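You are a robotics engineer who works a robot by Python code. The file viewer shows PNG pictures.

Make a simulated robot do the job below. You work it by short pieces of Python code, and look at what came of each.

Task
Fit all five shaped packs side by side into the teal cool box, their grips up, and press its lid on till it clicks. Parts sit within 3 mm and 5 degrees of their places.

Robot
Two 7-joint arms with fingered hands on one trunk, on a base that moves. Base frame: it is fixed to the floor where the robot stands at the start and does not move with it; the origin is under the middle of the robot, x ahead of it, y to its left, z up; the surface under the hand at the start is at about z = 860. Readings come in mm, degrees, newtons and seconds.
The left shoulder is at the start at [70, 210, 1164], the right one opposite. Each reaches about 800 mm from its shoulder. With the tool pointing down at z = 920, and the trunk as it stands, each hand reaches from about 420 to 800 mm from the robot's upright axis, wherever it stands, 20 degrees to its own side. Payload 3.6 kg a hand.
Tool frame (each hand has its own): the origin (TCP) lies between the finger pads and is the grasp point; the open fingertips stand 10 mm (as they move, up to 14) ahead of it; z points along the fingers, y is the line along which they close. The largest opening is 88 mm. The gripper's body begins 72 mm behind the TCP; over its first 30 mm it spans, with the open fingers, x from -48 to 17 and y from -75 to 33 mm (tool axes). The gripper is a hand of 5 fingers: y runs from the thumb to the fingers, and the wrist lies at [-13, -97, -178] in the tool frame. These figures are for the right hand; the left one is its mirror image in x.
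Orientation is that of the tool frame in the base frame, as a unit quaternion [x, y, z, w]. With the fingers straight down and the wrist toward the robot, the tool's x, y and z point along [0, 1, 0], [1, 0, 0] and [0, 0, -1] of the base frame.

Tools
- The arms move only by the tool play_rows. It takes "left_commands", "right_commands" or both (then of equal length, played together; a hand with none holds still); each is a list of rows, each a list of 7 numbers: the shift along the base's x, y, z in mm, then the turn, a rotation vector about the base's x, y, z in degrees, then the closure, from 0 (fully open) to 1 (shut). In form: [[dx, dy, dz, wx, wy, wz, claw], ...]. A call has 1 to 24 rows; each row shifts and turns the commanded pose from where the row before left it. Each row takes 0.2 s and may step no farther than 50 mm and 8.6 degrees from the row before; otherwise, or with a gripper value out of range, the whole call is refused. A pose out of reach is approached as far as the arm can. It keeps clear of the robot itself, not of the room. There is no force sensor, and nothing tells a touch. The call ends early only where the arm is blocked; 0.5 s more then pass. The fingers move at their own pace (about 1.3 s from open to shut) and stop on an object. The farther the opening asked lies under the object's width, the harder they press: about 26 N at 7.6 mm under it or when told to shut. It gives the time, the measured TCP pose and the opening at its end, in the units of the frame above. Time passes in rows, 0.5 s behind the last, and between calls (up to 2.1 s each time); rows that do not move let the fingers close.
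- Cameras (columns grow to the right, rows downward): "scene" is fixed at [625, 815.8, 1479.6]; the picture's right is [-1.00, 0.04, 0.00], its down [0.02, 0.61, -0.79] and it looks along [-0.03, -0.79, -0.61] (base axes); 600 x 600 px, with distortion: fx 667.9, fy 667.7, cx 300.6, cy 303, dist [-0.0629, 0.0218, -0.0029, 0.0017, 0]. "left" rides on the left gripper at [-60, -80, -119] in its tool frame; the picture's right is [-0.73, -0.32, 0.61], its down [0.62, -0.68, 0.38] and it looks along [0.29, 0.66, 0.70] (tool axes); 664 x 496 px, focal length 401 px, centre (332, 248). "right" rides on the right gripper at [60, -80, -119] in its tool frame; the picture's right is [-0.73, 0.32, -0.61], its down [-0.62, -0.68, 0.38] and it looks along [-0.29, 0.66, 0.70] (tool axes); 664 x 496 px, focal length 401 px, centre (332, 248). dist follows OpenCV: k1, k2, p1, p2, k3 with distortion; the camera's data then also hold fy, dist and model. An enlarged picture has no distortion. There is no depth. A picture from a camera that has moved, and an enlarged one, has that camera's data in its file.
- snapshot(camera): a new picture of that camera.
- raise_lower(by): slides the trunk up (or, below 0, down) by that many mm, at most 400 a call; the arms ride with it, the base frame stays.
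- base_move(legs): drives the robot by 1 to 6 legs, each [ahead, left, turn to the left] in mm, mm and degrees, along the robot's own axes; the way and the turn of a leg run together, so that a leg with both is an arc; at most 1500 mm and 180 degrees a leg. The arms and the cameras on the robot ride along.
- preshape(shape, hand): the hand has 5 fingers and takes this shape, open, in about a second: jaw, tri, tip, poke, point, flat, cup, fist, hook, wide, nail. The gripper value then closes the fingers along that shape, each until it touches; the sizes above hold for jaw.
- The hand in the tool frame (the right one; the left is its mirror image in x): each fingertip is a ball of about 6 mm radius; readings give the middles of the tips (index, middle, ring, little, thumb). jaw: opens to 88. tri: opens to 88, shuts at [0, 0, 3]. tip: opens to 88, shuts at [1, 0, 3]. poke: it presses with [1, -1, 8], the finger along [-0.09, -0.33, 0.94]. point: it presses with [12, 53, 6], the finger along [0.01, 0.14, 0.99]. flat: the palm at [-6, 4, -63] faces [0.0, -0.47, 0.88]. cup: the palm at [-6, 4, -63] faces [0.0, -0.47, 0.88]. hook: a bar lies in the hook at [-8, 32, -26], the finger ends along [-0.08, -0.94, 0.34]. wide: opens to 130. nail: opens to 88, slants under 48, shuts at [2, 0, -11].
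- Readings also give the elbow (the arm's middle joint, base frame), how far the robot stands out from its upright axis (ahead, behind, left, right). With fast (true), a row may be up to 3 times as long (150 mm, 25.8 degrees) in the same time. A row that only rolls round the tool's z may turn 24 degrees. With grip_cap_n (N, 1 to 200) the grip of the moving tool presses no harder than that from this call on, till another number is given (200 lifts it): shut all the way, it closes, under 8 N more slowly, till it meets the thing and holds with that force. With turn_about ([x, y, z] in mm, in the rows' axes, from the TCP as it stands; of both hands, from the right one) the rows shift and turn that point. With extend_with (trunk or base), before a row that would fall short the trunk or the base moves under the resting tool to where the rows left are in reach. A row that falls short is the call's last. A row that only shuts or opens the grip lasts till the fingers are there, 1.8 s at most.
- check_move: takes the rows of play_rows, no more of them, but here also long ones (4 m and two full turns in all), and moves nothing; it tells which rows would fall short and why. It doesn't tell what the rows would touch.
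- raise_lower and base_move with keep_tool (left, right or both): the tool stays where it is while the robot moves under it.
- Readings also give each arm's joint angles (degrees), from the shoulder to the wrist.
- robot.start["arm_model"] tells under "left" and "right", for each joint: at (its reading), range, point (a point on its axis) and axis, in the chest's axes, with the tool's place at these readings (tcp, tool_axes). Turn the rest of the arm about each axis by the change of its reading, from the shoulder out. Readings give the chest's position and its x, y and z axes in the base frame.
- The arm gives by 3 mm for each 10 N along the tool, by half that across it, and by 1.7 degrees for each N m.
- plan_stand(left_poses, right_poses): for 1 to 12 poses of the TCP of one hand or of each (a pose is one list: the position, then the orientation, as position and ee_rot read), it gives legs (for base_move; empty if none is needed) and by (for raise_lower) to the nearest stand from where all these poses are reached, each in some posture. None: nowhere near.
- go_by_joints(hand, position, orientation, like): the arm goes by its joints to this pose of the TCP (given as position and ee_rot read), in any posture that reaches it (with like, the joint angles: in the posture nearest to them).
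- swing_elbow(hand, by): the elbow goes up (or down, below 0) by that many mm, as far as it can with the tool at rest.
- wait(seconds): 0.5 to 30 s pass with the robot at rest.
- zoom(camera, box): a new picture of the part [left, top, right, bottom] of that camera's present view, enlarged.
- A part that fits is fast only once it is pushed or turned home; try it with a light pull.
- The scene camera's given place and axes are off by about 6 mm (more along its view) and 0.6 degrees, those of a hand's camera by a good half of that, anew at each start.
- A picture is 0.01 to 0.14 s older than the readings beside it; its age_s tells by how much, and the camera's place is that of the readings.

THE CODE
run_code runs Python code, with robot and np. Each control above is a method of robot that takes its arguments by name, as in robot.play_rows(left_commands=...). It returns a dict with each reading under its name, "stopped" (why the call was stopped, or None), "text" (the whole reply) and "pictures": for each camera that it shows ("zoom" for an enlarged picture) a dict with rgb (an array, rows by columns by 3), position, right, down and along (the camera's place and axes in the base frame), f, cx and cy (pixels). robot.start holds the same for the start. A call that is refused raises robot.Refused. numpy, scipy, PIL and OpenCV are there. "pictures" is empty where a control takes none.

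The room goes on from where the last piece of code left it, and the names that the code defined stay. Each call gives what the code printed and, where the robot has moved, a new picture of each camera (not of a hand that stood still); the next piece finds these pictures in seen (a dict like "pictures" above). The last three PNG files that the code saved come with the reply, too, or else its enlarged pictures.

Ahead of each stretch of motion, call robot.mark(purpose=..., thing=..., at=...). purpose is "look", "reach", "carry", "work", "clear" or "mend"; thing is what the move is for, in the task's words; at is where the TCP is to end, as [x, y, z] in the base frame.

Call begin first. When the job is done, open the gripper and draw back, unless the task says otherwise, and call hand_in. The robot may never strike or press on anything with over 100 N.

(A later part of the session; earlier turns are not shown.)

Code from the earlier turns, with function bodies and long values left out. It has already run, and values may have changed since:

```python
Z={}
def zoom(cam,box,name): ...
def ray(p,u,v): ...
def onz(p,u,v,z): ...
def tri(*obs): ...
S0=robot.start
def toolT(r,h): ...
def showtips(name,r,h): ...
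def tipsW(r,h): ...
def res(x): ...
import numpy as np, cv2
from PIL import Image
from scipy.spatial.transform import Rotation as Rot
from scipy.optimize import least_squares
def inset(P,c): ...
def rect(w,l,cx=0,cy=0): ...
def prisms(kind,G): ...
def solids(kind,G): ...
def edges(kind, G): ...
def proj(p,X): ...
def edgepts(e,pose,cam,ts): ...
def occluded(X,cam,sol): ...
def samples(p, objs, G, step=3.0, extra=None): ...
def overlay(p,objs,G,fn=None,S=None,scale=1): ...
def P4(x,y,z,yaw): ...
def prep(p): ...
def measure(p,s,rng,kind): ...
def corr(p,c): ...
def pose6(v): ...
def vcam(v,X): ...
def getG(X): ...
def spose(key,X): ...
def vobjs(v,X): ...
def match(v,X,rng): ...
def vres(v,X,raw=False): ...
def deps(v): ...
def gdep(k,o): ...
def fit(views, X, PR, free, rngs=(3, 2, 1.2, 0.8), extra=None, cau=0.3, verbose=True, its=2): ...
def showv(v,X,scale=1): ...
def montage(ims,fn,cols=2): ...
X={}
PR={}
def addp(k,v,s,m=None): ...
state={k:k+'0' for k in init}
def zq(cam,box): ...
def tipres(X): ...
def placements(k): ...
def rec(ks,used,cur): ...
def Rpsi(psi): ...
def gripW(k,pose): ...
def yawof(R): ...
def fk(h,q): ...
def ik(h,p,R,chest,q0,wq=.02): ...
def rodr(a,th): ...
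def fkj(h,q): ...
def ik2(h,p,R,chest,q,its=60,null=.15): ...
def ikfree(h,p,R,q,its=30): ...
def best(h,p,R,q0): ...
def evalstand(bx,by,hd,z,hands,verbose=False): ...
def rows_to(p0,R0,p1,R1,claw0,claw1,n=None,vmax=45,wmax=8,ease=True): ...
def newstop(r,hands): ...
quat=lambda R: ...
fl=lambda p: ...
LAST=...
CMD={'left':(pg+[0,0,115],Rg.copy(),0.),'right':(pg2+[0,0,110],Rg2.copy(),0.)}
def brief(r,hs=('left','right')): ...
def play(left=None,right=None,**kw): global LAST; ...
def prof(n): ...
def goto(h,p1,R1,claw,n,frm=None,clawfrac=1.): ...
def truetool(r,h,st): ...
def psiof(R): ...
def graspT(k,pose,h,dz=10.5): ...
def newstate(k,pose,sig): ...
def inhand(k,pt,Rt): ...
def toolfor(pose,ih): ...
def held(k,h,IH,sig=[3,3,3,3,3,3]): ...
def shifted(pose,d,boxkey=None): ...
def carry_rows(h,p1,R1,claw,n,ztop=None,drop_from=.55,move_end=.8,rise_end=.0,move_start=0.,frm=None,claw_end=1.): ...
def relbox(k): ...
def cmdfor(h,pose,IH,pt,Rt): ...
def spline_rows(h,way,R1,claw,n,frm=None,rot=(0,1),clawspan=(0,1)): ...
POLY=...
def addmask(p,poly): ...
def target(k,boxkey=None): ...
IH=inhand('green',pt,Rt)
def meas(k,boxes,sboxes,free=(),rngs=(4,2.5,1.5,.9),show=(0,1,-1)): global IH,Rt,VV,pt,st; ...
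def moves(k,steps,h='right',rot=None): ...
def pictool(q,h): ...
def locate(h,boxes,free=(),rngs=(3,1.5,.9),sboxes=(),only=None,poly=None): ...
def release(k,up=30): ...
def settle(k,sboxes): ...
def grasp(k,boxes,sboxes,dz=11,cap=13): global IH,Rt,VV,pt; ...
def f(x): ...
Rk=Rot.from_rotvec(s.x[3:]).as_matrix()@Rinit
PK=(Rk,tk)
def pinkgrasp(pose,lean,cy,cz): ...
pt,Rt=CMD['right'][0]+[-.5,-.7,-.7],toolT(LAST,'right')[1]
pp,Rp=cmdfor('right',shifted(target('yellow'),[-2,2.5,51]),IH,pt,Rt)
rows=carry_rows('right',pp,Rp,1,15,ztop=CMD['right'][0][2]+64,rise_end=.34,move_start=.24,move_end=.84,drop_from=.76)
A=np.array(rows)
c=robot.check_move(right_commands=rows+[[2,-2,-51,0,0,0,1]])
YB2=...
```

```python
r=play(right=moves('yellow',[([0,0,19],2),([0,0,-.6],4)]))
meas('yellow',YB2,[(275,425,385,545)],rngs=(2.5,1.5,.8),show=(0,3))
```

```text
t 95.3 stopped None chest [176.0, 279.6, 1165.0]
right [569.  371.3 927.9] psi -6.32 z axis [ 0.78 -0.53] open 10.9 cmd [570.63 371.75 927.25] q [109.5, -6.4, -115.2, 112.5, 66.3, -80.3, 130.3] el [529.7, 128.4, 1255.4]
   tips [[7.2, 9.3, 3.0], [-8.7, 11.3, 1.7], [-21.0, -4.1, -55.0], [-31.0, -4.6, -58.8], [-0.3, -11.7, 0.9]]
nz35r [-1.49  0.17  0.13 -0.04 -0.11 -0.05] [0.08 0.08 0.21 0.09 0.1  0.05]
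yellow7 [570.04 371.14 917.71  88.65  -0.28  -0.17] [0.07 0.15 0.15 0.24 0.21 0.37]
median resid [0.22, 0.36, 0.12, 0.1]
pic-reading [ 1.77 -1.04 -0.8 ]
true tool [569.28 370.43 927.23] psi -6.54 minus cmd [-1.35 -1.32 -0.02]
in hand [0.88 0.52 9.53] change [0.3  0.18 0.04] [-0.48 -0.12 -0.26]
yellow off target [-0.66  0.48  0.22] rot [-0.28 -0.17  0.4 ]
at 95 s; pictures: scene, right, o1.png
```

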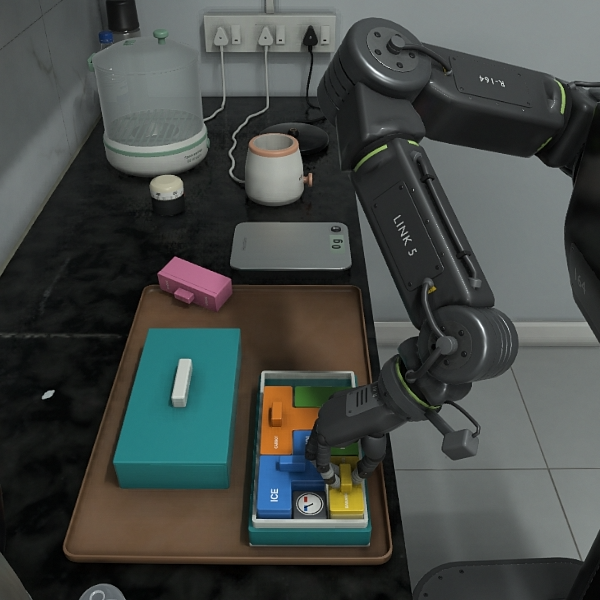

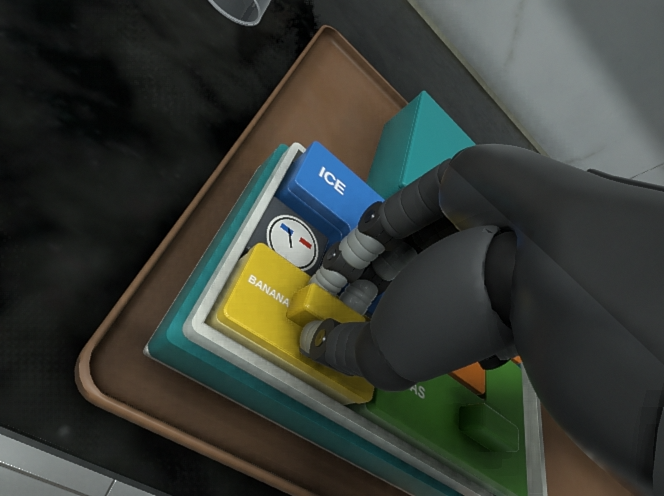

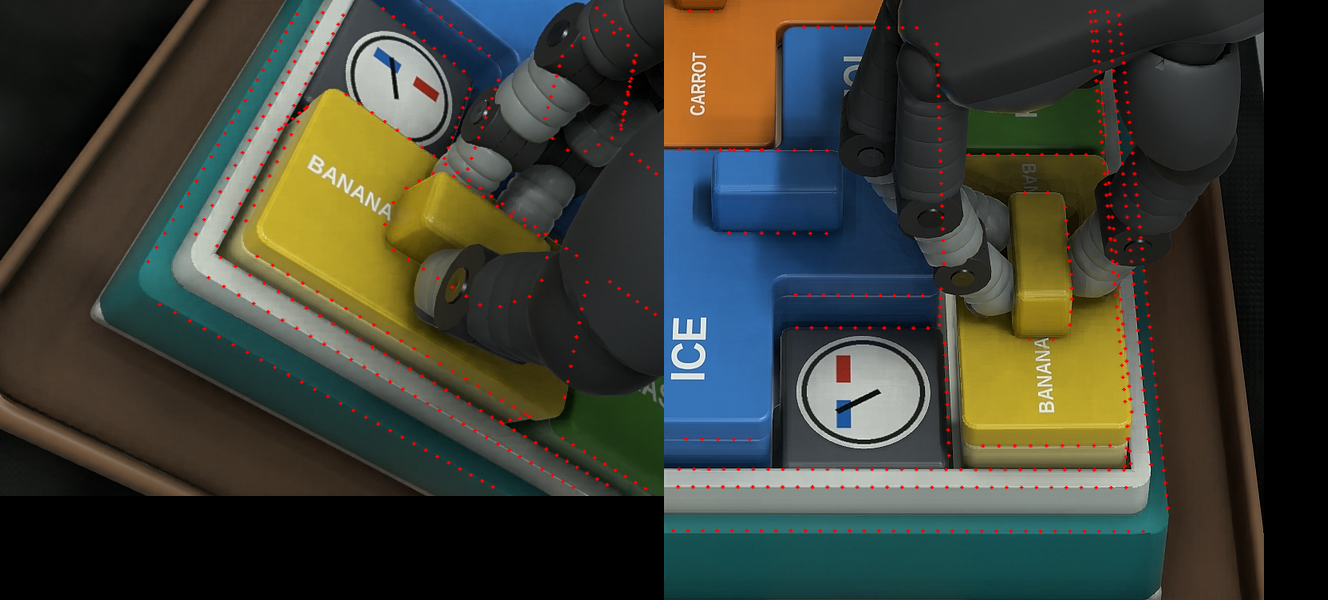

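```python
p0,R0,_=CMD['right'];robot.mark(purpose='clear',thing='yellow banana pack',at=fl(p0+[0,0,35]))
r=play(right=[[0,0,0,0,0,0,.73]]+goto('right',p0+[0,0,35],R0,.73,3,frm=(p0,R0,.73)))
keys=[]
for k in('orange','green','blue','yellow'):
    key=newstate(k,spose(state[k],X),[2,2,0,2,0,0]);X[key][4:]=0;X[key][2]=target(k)[1][2];keys.append(key)
V,st,pt,Rt=locate('right',YB2,free=keys,sboxes=[(275,425,385,545),(245,365,365,485),(245,430,355,550)],rngs=(2,1.2,.8))
for k in('orange','green','blue','yellow'): relbox(k)
montage([showv(v,X) for v in V[3:5]],'o1.png')
```

```text
t 97.5 stopped None chest [176.5, 279.6, 1166.5]
right [568.8 372.5 961.3] psi -6.32 z axis [ 0.7  -0.61] open 26.1 cmd [570.63 371.75 962.25] q [113.5, -4.7, -111.7, 113.5, 70.6, -81.1, 127.6] el [526.3, 118.7, 1278.0]
   tips [[7.4, 18.2, 3.1], [-7.8, 17.7, 2.9], [-21.4, -6.4, -46.9], [-30.6, -6.9, -51.8], [-0.3, -19.0, 1.5]]
nz36r [-0.62 -0.87 -0.78 -0.07 -0.14 -0.  ] [0.07 0.07 0.13 0.06 0.07 0.04]
orange8 [640.25 277.95 917.49  88.44   0.     0.  ] [0.05 0.08 0.   0.11 0.   0.  ]
green9 [566.52 262.82 917.49 -92.09   0.     0.  ] [0.1  0.15 0.   0.13 0.   0.  ]
blue8 [624.2  349.88 917.49  -1.89   0.     0.  ] [0.04 0.04 0.   0.12 0.   0.  ]
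yellow8 [569.9  370.91 917.49  88.57   0.     0.  ] [0.03 0.04 0.   0.11 0.   0.  ]
median resid [0.1, 0.09, 0.15, 0.09, 0.08, 0.08]
pic-reading [ 0.81 -0.91 -0.22]
true tool [569.   370.72 960.29] psi -6.46 minus cmd [-1.63 -1.03 -1.96]
orange off target [ 0.35 -0.49  0.  ] rot [0.   0.   0.19]
green off target [-0.86  0.14  0.  ] rot [ 0.    0.   -0.33]
blue off target [ 0.1  -1.11  0.  ] rot [ 0.    0.   -0.14]
yellow off target [-0.79  0.25  0.  ] rot [0.   0.   0.32]
at 97 s; pictures: scene, right, o1.png
```

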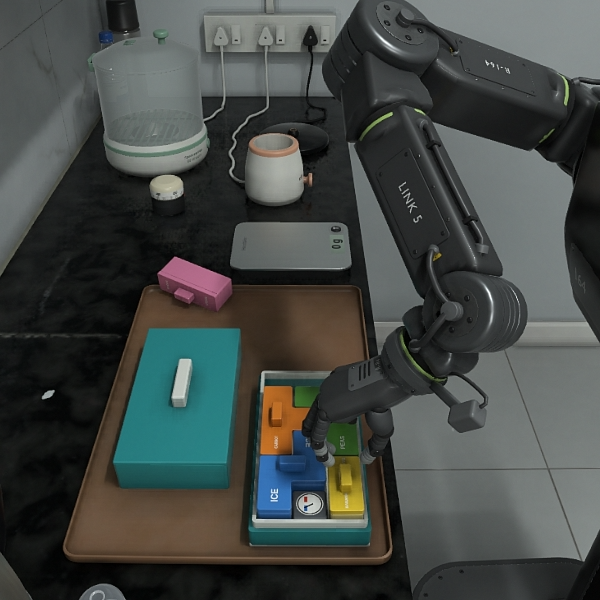

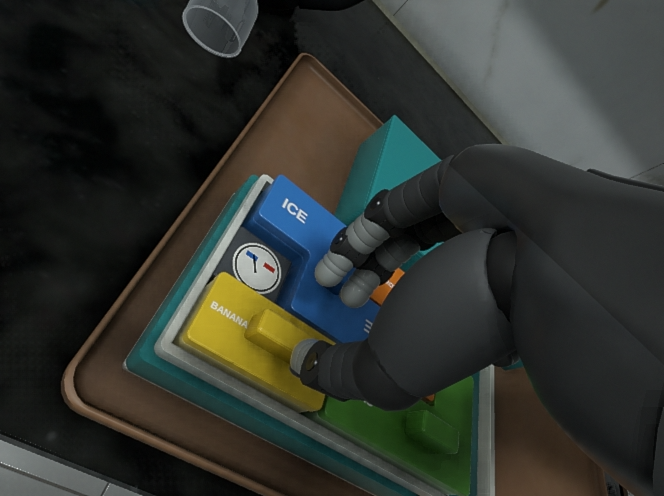

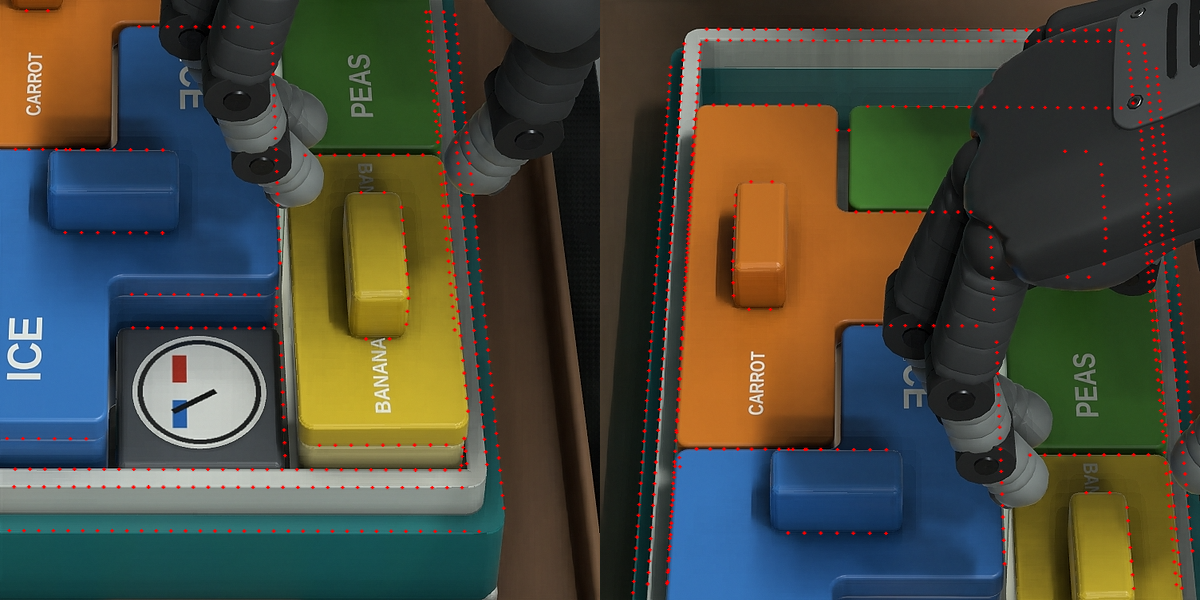

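```python
def newstate(k,pose,sig):
    R,t=pose;n=1
    while k+str(n) in X: n+=1
    key=k+str(n);yaw=yawof(R)
    w=np.degrees(Rot.from_matrix(R@Rot.from_euler('z',-yaw,degrees=True).as_matrix()).as_rotvec())
    s=least_squares(lambda v:np.degrees(Rot.from_matrix(pose6([0,0,0,*v])[0]@R.T).as_rotvec()),[yaw,w[0],w[1]])
    addp(key,[*t,*s.x],sig);state[k]=key;return key
key=newstate('pink',PK,[5,5,5,3,3,3]);print(np.abs(spose(key,X)[0]-Rk).max())
p0,R0,c0=CMD['right']
for L in(15,20,25,30,35):
    p,R=pinkgrasp(PK,L,2,-13);ph=p-R[:,2]*70
    rows=rows_to(p0,R0,ph,R,0,0,n=14)+rows_to(ph,R,p,R,0,0,n=2)+[[0,0,30,0,0,0,1]]
    print(L,p.round(),robot.check_move(right_commands=rows)['text'].split('\n')[0])
```

```text
3.3306690738754696e-16
15 [770. -26. 886.] every row is in reach
20 [770. -26. 886.] every row is in reach
25 [770. -26. 886.] every row is in reach
30 [770. -26. 886.] every row is in reach
35 [770. -26. 886.] right hand would fall short: row 14 (row 14: joint 3, 6 at its end (1 is at the shoulder); short by 9.0 mm and 2.0 degrees; another posture of the arm reaches the last pose; with extend_with the robot looks for a place from which the rows are in reach)
at 97 s; pictures: scene
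```

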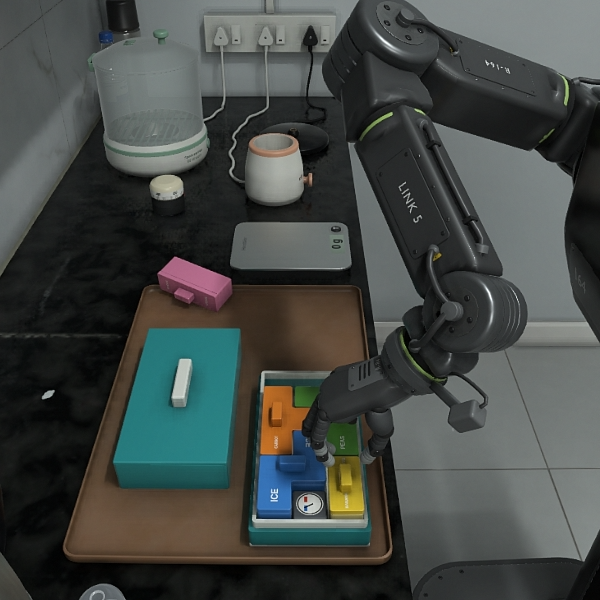

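```python
LEAN=22
pgk,Rgk=pinkgrasp(PK,LEAN,2,-13);ph=pgk-Rgk[:,2]*75
rows=carry_rows('right',ph,Rgk,.3,15,ztop=990,rise_end=.25,move_end=.92,drop_from=.6,claw_end=.8)
A=np.array(rows);print(np.linalg.norm(A[:,:3],axis=1).max(),np.linalg.norm(A[:,3:6],axis=1).max())
p,R,_=CMD['right']
for w in rows:
    p=p+w[:3];R=Rot.from_rotvec(np.radians(w[3:6])).as_matrix()@R;print(p.round(),(p+R@[60,-80,-119]).round(),end=' | ')
c=robot.check_move(right_commands=rows+rows_to(ph,Rgk,pgk,Rgk,0,0));print(c['text'])
if 'every row is in reach' in c['text']:
    robot.mark(purpose='mend',thing='pink spoon pack',at=fl(pgk))
    r=play(right=rows)
    r=robot.preshape(shape='wide',hand='right');LAST=r;CMD['right']=(CMD['right'][0],CMD['right'][1],0.);brief(r,['right'])
    Image.fromarray(zq('scene',(110,170,280,340))['rgb']).save('o1.png')
```

```text
41.06005852663247 3.8400909622185027
[578. 360. 968.] [ 504.  433. 1084.] | [589. 342. 977.] [ 518.  419. 1092.] | [603. 317. 986.] [ 535.  401. 1099.] | [620. 289. 990.] [ 557.  379. 1099.] | [639. 257. 990.] [ 580.  354. 1096.] | [659. 222. 990.] [ 606.  328. 1091.] | [680. 187. 990.] [ 633.  299. 1086.] | [701. 152. 990.] [ 660.  271. 1081.] | [721. 118. 990.] [ 686.  243. 1076.] | [740.  87. 986.] [ 710.  216. 1066.] | [757.  59. 979.] [ 732.  192. 1054.] | [770.  35. 970.] [ 750.  172. 1041.] | [781.  18. 961.] [ 763.  157. 1029.] | [786.  10. 954.] [ 770.  149. 1020.] | [786.  10. 950.] [ 770.  149. 1016.] | every row is in reach
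right fingertips at the last pose, as now bent (base frame): [[788.0, -32.0, 880.0], [780.0, -42.0, 887.0], [765.0, -17.0, 935.0], [761.0, -21.0, 945.0], [753.0, -18.0, 882.0]]
t 100.9 stopped None chest [176.6, 278.7, 1164.4]
right [786.2   8.4 949.4] psi -30.29 z axis [-12.28 -27.05] open 58.7 cmd [785.93   9.51 949.91] q [114.3, 14.9, -146.7, 79.3, 79.6, -72.9, 83.5] el [525.7, 3.3, 1265.8]
   tips [[6.5, 36.7, 3.1], [-6.7, 35.8, 2.4], [-21.4, -6.4, -46.9], [-30.6, -6.9, -51.8], [-0.1, -37.9, 1.9]]
t 101.8 stopped None chest [176.7, 278.7, 1164.4]
right [786.3   8.6 949.3] psi -30.29 z axis [-12.28 -27.05] open 129.6 cmd [785.93   9.51 949.91] q [114.3, 14.9, -146.7, 79.3, 79.6, -72.9, 83.6] el [525.7, 3.3, 1265.8]
   tips [[4.1, 69.9, -12.2], [-9.3, 70.1, -11.2], [-23.8, 67.2, -10.6], [-38.4, 58.2, -24.3], [-1.5, -70.6, -12.6]]
at 102 s; pictures: scene, right, o1.png
```

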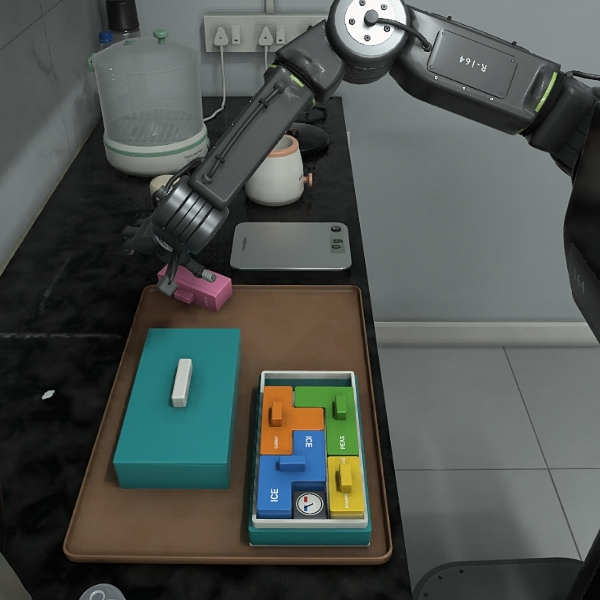

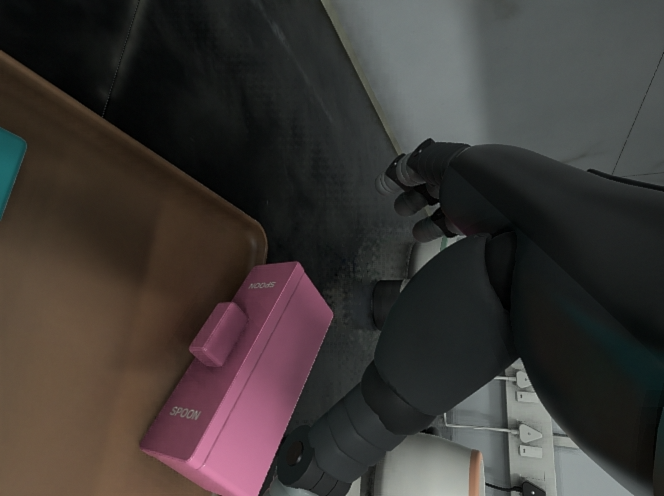

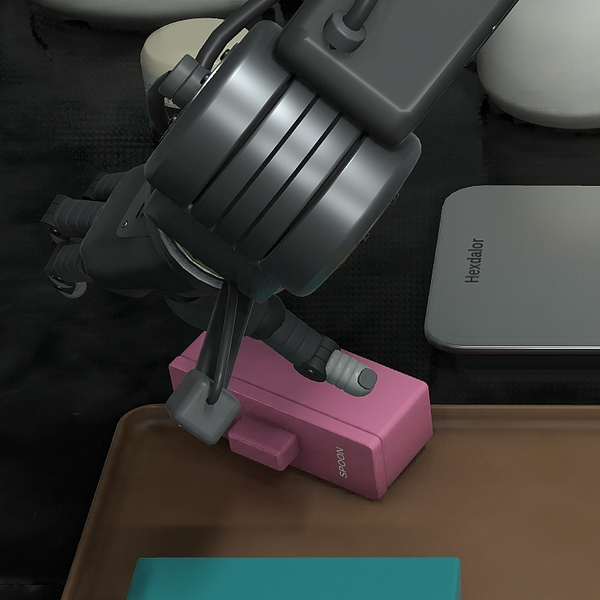

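```python
POLY['wide']=[(664,160),(560,156),(480,136),(420,130),(385,160),(370,190),(405,240),(400,285),(372,340),(355,380),(305,420),(278,435),(265,496),(664,496)]
st=newstop(LAST,['right']);P=[zq('right',b) for b in [(120,250,370,496),(0,100,200,250)]]
pt,Rt=pictool(P[0],'right');st['r']['tcp']=pt
VP=[dict(p=q,cam='r',objs=dict(state),**st['r']) for q in P]
for v in VP: addmask(v['p'],POLY['wide'])
VP.append(dict(p=Z['pk'],cam='s',objs=dict(state),only=['pink']))
key=state['pink']
def contact(X):
    R,t=spose(key,X);return np.array([((R@[-52.4,17.4,-.8]+t)[2]-865.6)/.7])
SD=fit(VP,X,PR,[key,st['r']['nz']],rngs=(4,2.5,1.5,.9),extra=contact)
for k in SD: print(k,X[k],SD[k])
PK=spose(key,X);print(PK[0].T,PK[1]);n=X[st['r']['nz']];pt=pt+n[:3];print(pt-CMD['right'][0])
qs=corr(zq('scene',(175,245,245,315)),X['cam_s']);qh=corr(zq('right',(240,340,440,496)),X['cam_r'])
montage([showv(VP[0],X),showv(VP[2],X),qs['rgb'],qh['rgb']],'o1.png')
```

```text
rng 4 n 293 median|r| 0.086 step 0.16
rng 2.5 n 296 median|r| 0.102 step 0.00
rng 1.5 n 296 median|r| 0.097 step 0.00
rng 0.9 n 296 median|r| 0.089 step 0.01
pink4 [776.66 -13.38 886.41 -35.   -85.02  49.94] [0.08 0.33 0.25 0.17 0.18 0.22]
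nz37r [-2.3  -0.74 -1.1   0.05  0.02 -0.08] [0.16 0.15 0.25 0.11 0.11 0.1 ]
[[ 0.87 -0.49  0.08]
 [-0.01 -0.17 -0.99]
 [ 0.5   0.85 -0.15]] [776.66 -13.38 886.41]
[ 0.93 -1.56 -0.89]
at 102 s; pictures: o1.png
```

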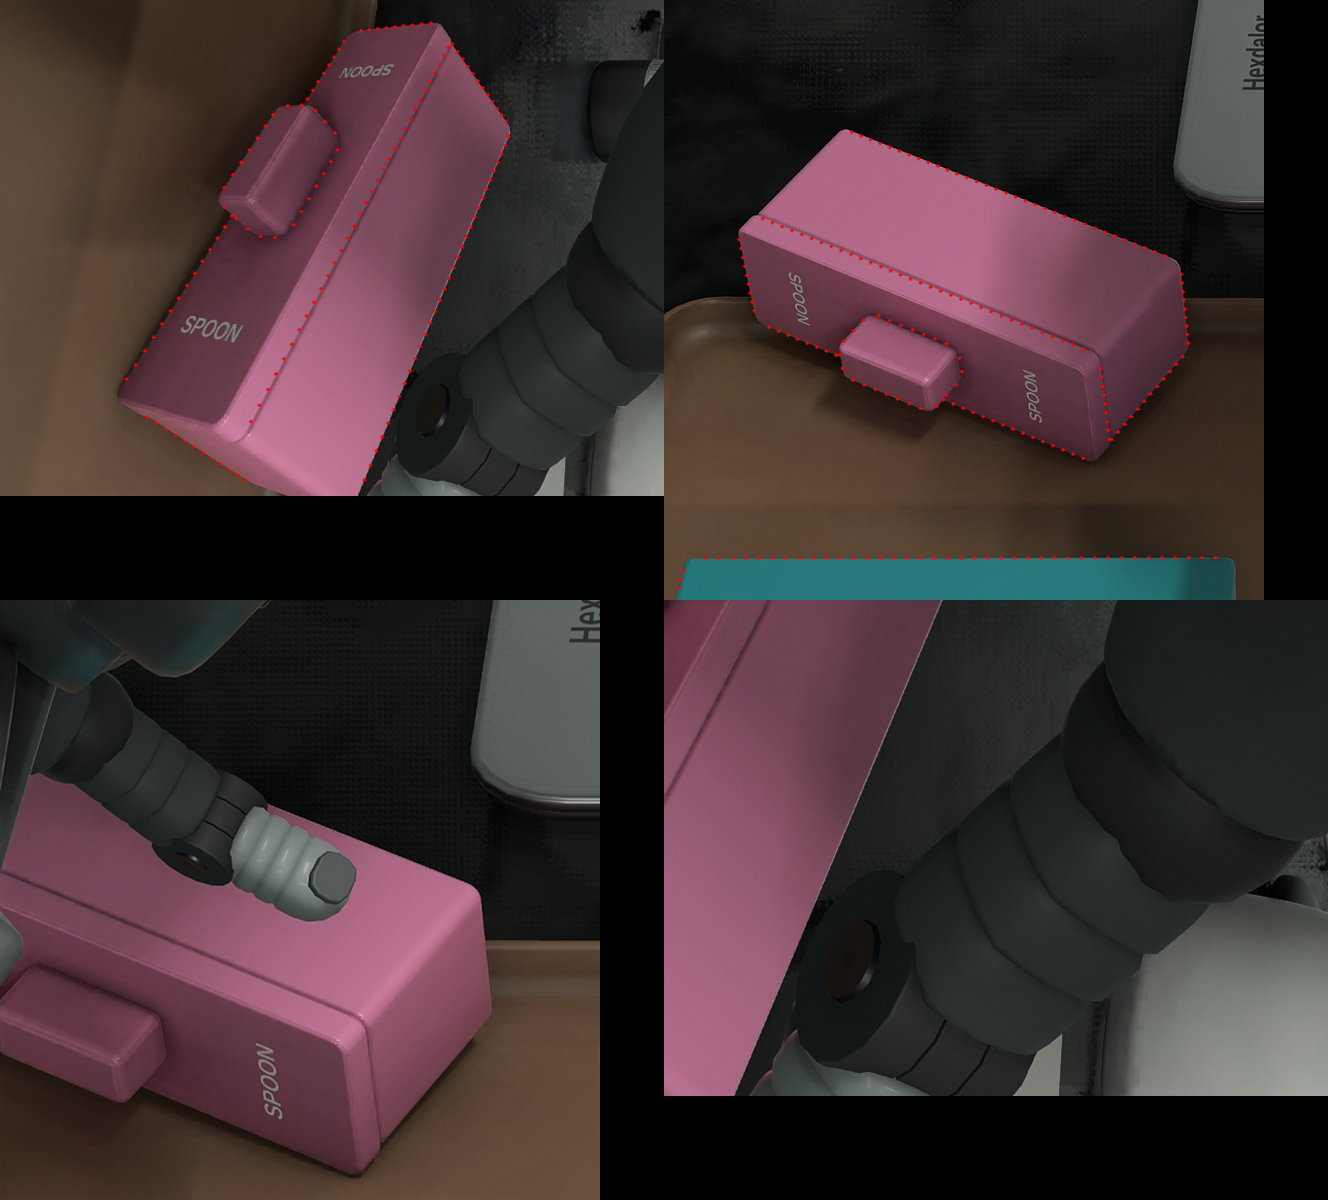

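```python
for a,b in [((191,261),(189,360)),((78,128),(520,170))]:
    P,e=tri((qs,*a),(qh,*b));print(Rt.T@(P-pt),e)
print(proj(qs,pt+Rt@np.array(LAST['right_fingertips'][4])))
# the same joint in the open jaw, from the first pictures
q1=corr(Z['s_rt'],X['cam_s']);q2=corr(Z['r_rt'],X['cam_r']);p,R=toolT(S0,'right')
for a,b in [((500,367),(231,367)),((462,262),(375,310))]:
    P,e=tri((q1,*a),(q2,*b));print('jaw',R.T@(P-p),e)
```

```text
[  4.79 -50.99 -18.16] [0.7, 0.7]
[ -0.38 -36.34 -45.97] [1.4, 1.4]
[[319.67 278.52]]
jaw [  7.52 -45.14 -15.18] [0.5, 0.5]
jaw [  1.01 -35.   -39.95] [1.5, 1.5]
at 102 s; pictures: none, as the robot has not moved
```

```python
def widegrasp(pose,L=22,dl=9,zc=-14,E=(0,-46.5,-7)):
    R,t=pose;_,R0=pinkgrasp(pose,L,0,0);Rt=R0@Rot.from_euler('x',dl,degrees=True).as_matrix()
    return t+R@np.array([-53,-17,zc])-Rt@np.array(E),Rt
pgk,Rgk=widegrasp(PK)
print('pack axis in tool',Rgk.T@PK[0][:,0],pgk)
pts=dict(i_open=(4.1,69.9,-12.2),m_open=(-9.3,70.1,-11.2),r_open=(-23.8,67.2,-10.6),l_open=(-38.4,58.2,-24.3),t_open=(-1.5,-70.6,-12.6),tj_open=(-1,-51,-18),
 i=(4,66,-8),m=(-9,66,-7),rg=(-24,65,-8),t=(0,-54,-1),tj=(0,-46,-16),l48=(-36,48,-16),l8=(-36,8,-10),palm=(-48,0,-72),knuck=(-48,45,-50),cam=(60,-80,-119),wrist=(-13,-97,-178))
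def upright(x,y,yaw,tilt,dz=0):
    R=Rot.from_euler('z',yaw,degrees=True).as_matrix()@Rot.from_euler('x',-tilt,degrees=True).as_matrix()
    return R,np.array([x,y,865.6+dz])-R@np.array([0,17,-44])
UP=upright(650,50,-15,15);pu,Ru=widegrasp(UP)
for k,v in pts.items():
    w=pgk+Rgk@v;print(k,'pack frame',(PK[0].T@(w-PK[1])).round(1),'world',w.round(),'end',(pu+Ru@v).round())
p0,R0,_=CMD['right']
mid=pgk-Rgk[:,2]*35
rows=rows_to(p0,R0,mid,Rgk,0,0,n=3)+rows_to(mid,Rgk,pgk,Rgk,0,0,n=1)+[[0,0,35,0,0,0,1]]+rows_to(pgk+[0,0,35],Rgk,pu+[0,0,25],Ru,1,1,n=12)+[[0,0,-25,0,0,0,1]]+[[*(-Ru[:,2]*45),0,0,0,0]]
print(robot.check_move(right_commands=rows)['text'])
```

```text
pack axis in tool [ 0.    0.99 -0.16] [759.94 -25.16 892.44]
i_open pack frame [ 62.8  -3.3 -15.1] world [823. -57. 897.] end [707.  22. 899.]
m_open pack frame [ 62.8  -7.4 -27.9] world [817. -67. 903.] end [706.  15. 887.]
r_open pack frame [ 59.9 -12.7 -41.4] world [808. -76. 910.] end [701.   7. 876.]
l_open pack frame [ 53.1 -32.  -49.3] world [798. -76. 930.] end [689. -11. 873.]
t_open pack frame [-75.9 -26.2 -11.9] world [705.  18. 908.] end [568.  37. 908.]
tj_open pack frame [-55.7 -28.1 -10.6] world [723.  10. 911.] end [587.  31. 910.]
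i pack frame [ 58.3  -0.1 -16.5] world [819. -56. 894.] end [704.  26. 897.]
m pack frame [ 58.1  -4.1 -28.9] world [812. -66. 899.] end [702.  19. 886.]
rg pack frame [ 57.3 -10.7 -42.4] world [805. -76. 908.] end [699.  10. 874.]
t pack frame [-61.3 -12.6 -15.8] world [716.   6. 896.] end [585.  45. 901.]
tj pack frame [-51.1 -25.2 -10.7] world [727.   7. 909.] end [592.  32. 909.]
l48 pack frame [ 41.7 -25.  -49.6] world [788. -72. 922.] end [679.  -1. 871.]
l8 pack frame [  1.3 -25.3 -49.5] world [753. -52. 919.] end [640.   9. 871.]
palm pack frame [  3.1 -87.8 -37.2] world [761. -32. 979.] end [627. -47. 899.]
knuck pack frame [ 44.1 -61.1 -48. ] world [791. -66. 957.] end [673. -35. 882.]
cam pack frame [ -68.6 -101.9   85. ] world [761. 110. 969.] end [ 563.  -11. 1021.]
wrist pack frame [ -76.1 -185.8   40.2] world [ 732.   90. 1058.] end [531. -98. 999.]
every row is in reach
right fingertips at the last pose, as now bent (base frame): [[706.0, -15.0, 926.0], [704.0, -22.0, 914.0], [698.0, -30.0, 902.0], [686.0, -48.0, 899.0], [567.0, 1.0, 934.0]]
at 102 s; pictures: scene
```

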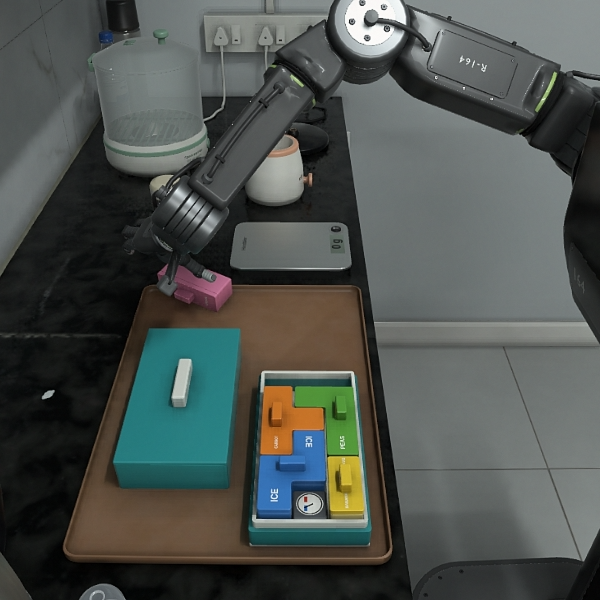

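```python
WG=dict(L=22,dl=9,zc=-10.5,E=(0,-47,-9))
pgk,Rgk=widegrasp(PK,**WG);off=pt-CMD['right'][0]
robot.mark(purpose='mend',thing='pink spoon pack',at=fl(pgk))
r=play(right=goto('right',pgk-Rgk[:,2]*14-off*.6,Rgk,0,5))
def pinkmeas(boxes,sboxes,free_pack=False,poly='wide',rngs=(3,2,1.2,.8)):
    global pt,Rt,VV
    VV,st,pt,Rt=locate('right',boxes,free=[state['pink']] if free_pack else [],sboxes=sboxes,poly=poly,rngs=rngs)
    R,t=spose(state['pink'],X);print('pack',t,R.T.round(2).tolist())
    print('tips in pack frame',[(R.T@(pt+Rt@v-t)).round(1).tolist() for v in np.array(LAST['right_fingertips'])])
    montage([showv(v,X) for v in VV],'o1.png')
pinkmeas([(170,170,450,496),(0,0,280,260)],[(135,235,245,335)])
```

```text
t 103.4 stopped None chest [177.3, 279.6, 1163.4]
right [767.  -17.5 903.4] psi -34.57 z axis [-18.62 -22.37] open 129.7 cmd [765.48 -16.81 902.74] q [108.7, 20.9, -143.4, 78.0, 79.7, -73.4, 81.3] el [528.3, -24.7, 1236.0]
   tips [[4.1, 69.9, -12.2], [-8.8, 71.1, -10.7], [-23.3, 70.9, -15.2], [-39.1, 65.8, -32.9], [0.5, -71.3, -12.7]]
nz38r [-1.    0.21 -0.73  0.02  0.03  0.01] [0.08 0.26 0.2  0.1  0.1  0.08]
median resid [0.14, 0.03, 0.12]
pic-reading [-0.24 -0.6   0.56]
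true tool [765.76 -17.89 903.23] psi -34.56 minus cmd [ 0.28 -1.08  0.5 ]
pack [776.66 -13.38 886.41] [[0.87, -0.49, 0.08], [-0.01, -0.17, -0.99], [0.5, 0.85, -0.15]]
tips in pack frame [[65.1, -15.4, -7.9], [66.0, -18.7, -20.5], [66.4, -28.2, -32.3], [64.0, -51.1, -40.2], [-74.3, -37.4, -2.2]]
at 103 s; pictures: scene, right, o1.png
```

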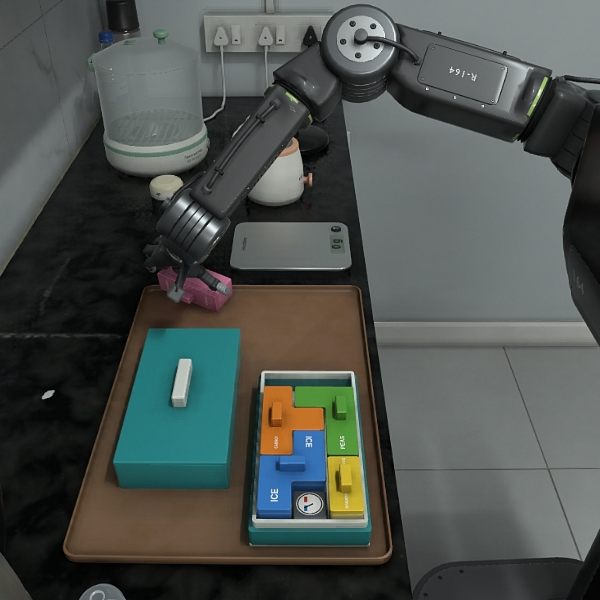

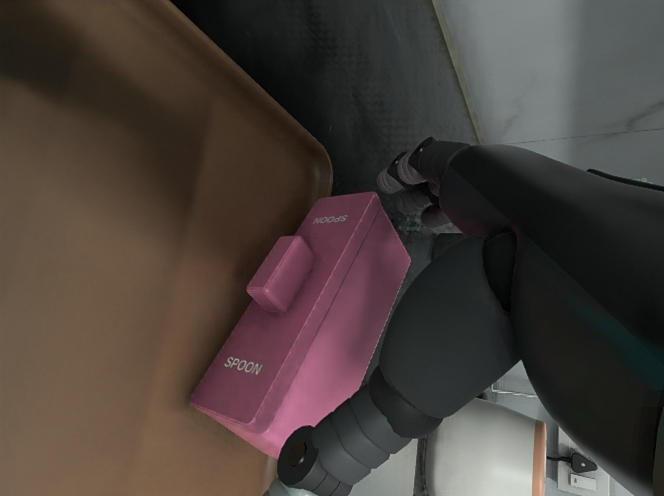

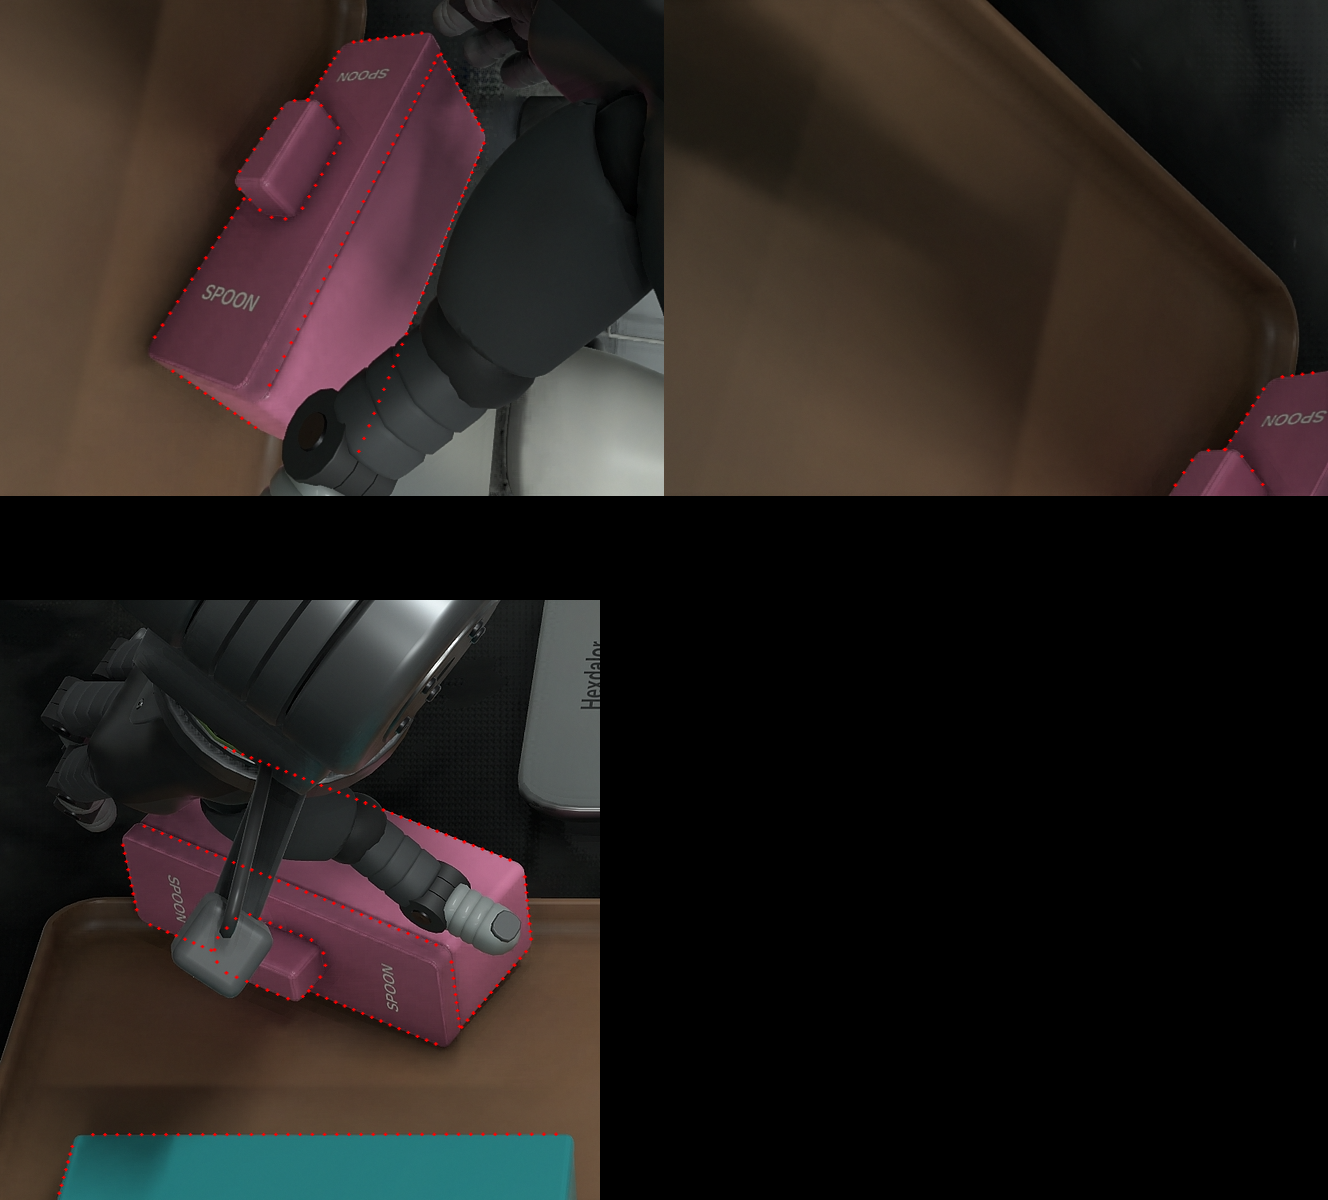

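```python
WG['E']=(0,-45.3,-9)
pgk,Rgk=widegrasp(PK,**WG)
tgt=CMD['right'][0]+(pgk-pt)
r=play(right=goto('right',tgt,CMD['right'][1],0,3)+[[0,0,0,0,0,0,0],[0,0,0,0,0,0,1]],grip_cap_n=7)
key=newstate('pink',PK,[3,3,3,3,3,3])
POLY['wides']=[(664,160),(560,156),(480,136),(420,130),(375,160),(355,195),(395,240),(390,285),(362,340),(340,380),(285,405),(235,440),(230,496),(664,496)]
pinkmeas([(170,150,450,470)],[(135,235,245,335)],free_pack=True,poly='wides')
```

```text
t 106.0 stopped None chest [177.0, 279.9, 1163.4]
right [760.3 -21.6 888.9] psi -34.40 z axis [-18.54 -22.49] open 112.7 cmd [759.77 -21.2  889.77] q [107.6, 21.6, -143.8, 79.1, 78.2, -72.6, 83.0] el [530.0, -33.0, 1227.4]
   tips [[5.3, 65.9, -9.6], [-9.8, 59.5, -1.3], [-22.7, 59.4, -5.0], [-37.0, 55.3, -22.2], [1.8, -61.0, -4.2]]
nz39r [-0.71 -0.97  1.15  0.01 -0.01 -0.  ] [0.72 0.64 0.55 0.12 0.11 0.11]
pink5 [775.26 -12.01 887.1  -37.05 -82.83  51.28] [0.29 1.03 0.76 0.24 0.75 0.97]
median resid [0.04, 0.13]
pic-reading [ 0.86  0.18 -0.48]
true tool [760.46 -22.39 889.57] psi -34.58 minus cmd [ 0.68 -1.19 -0.2 ]
pack [775.26 -12.01 887.1 ] [[0.85, -0.51, 0.09], [0.01, -0.16, -0.99], [0.52, 0.84, -0.13]]
tips in pack frame [[59.4, 2.4, -10.9], [52.1, 3.1, -27.8], [52.9, -5.3, -38.2], [51.8, -27.1, -44.6], [-66.7, -13.3, -11.0]]
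at 106 s; pictures: scene, right, o1.png
```

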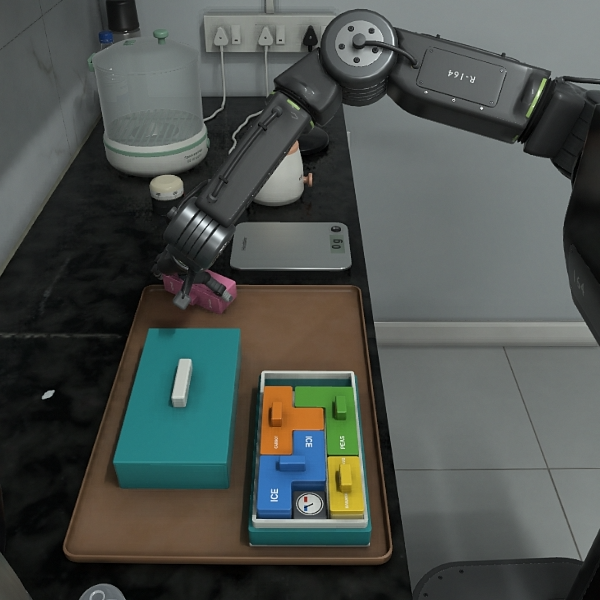

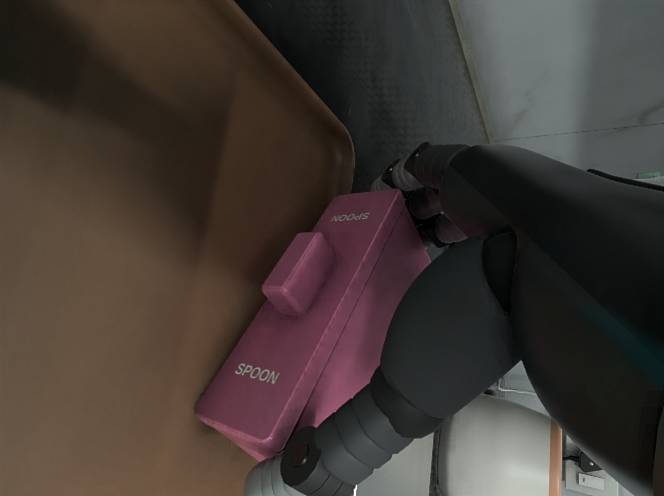

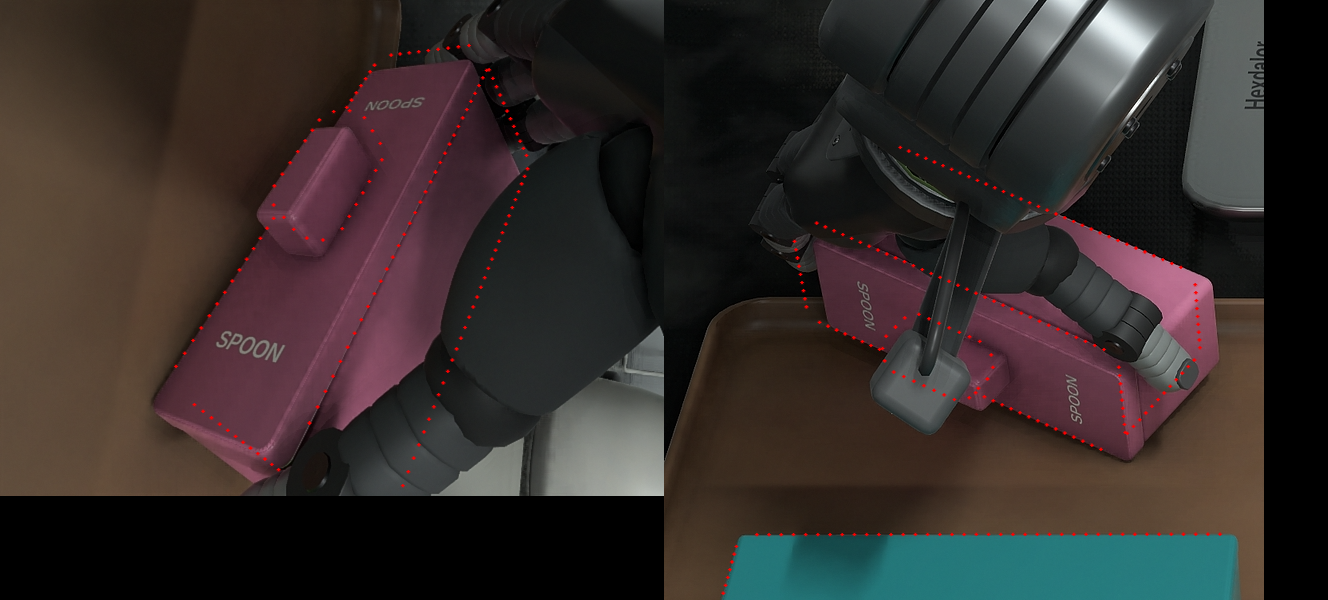

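```python
key=state['pink'];X[key][:3]-=spose(key,X)[0][:,0]*5.5;PR[key][0][:]=X[key]
pinkmeas([(170,150,450,470)],[(135,235,245,335)],free_pack=True,poly='wides')
print('pack in tool',inhand('pink',pt,Rt)[1])
montage([zq('right',(200,380,360,496))['rgb'],zq('right',(340,130,480,260))['rgb'],zq('scene',(195,270,245,320))['rgb'],zq('scene',(140,245,190,295))['rgb']],'o2.png')
```

```text
nz40r [-1.47 -0.71  0.83 -0.   -0.   -0.  ] [0.14 0.58 0.44 0.12 0.11 0.1 ]
pink5 [770.02  -9.61 885.83 -36.96 -82.29  52.22] [0.13 0.67 0.5  0.19 0.22 0.25]
median resid [0.07, 0.11]
pic-reading [ 0.86  0.18 -0.48]
true tool [759.7  -22.13 889.25] psi -34.58 minus cmd [-0.08 -0.93 -0.52]
pack [770.02  -9.61 885.83] [[0.85, -0.53, 0.08], [-0.0, -0.15, -0.99], [0.53, 0.84, -0.13]]
tips in pack frame [[64.5, 1.0, -9.8], [57.4, 1.8, -26.8], [58.2, -6.6, -37.2], [56.9, -28.4, -43.6], [-61.7, -13.0, -11.3]]
pack in tool [15.64  1.57 -5.31]
at 106 s; pictures: o1.png, o2.png
```

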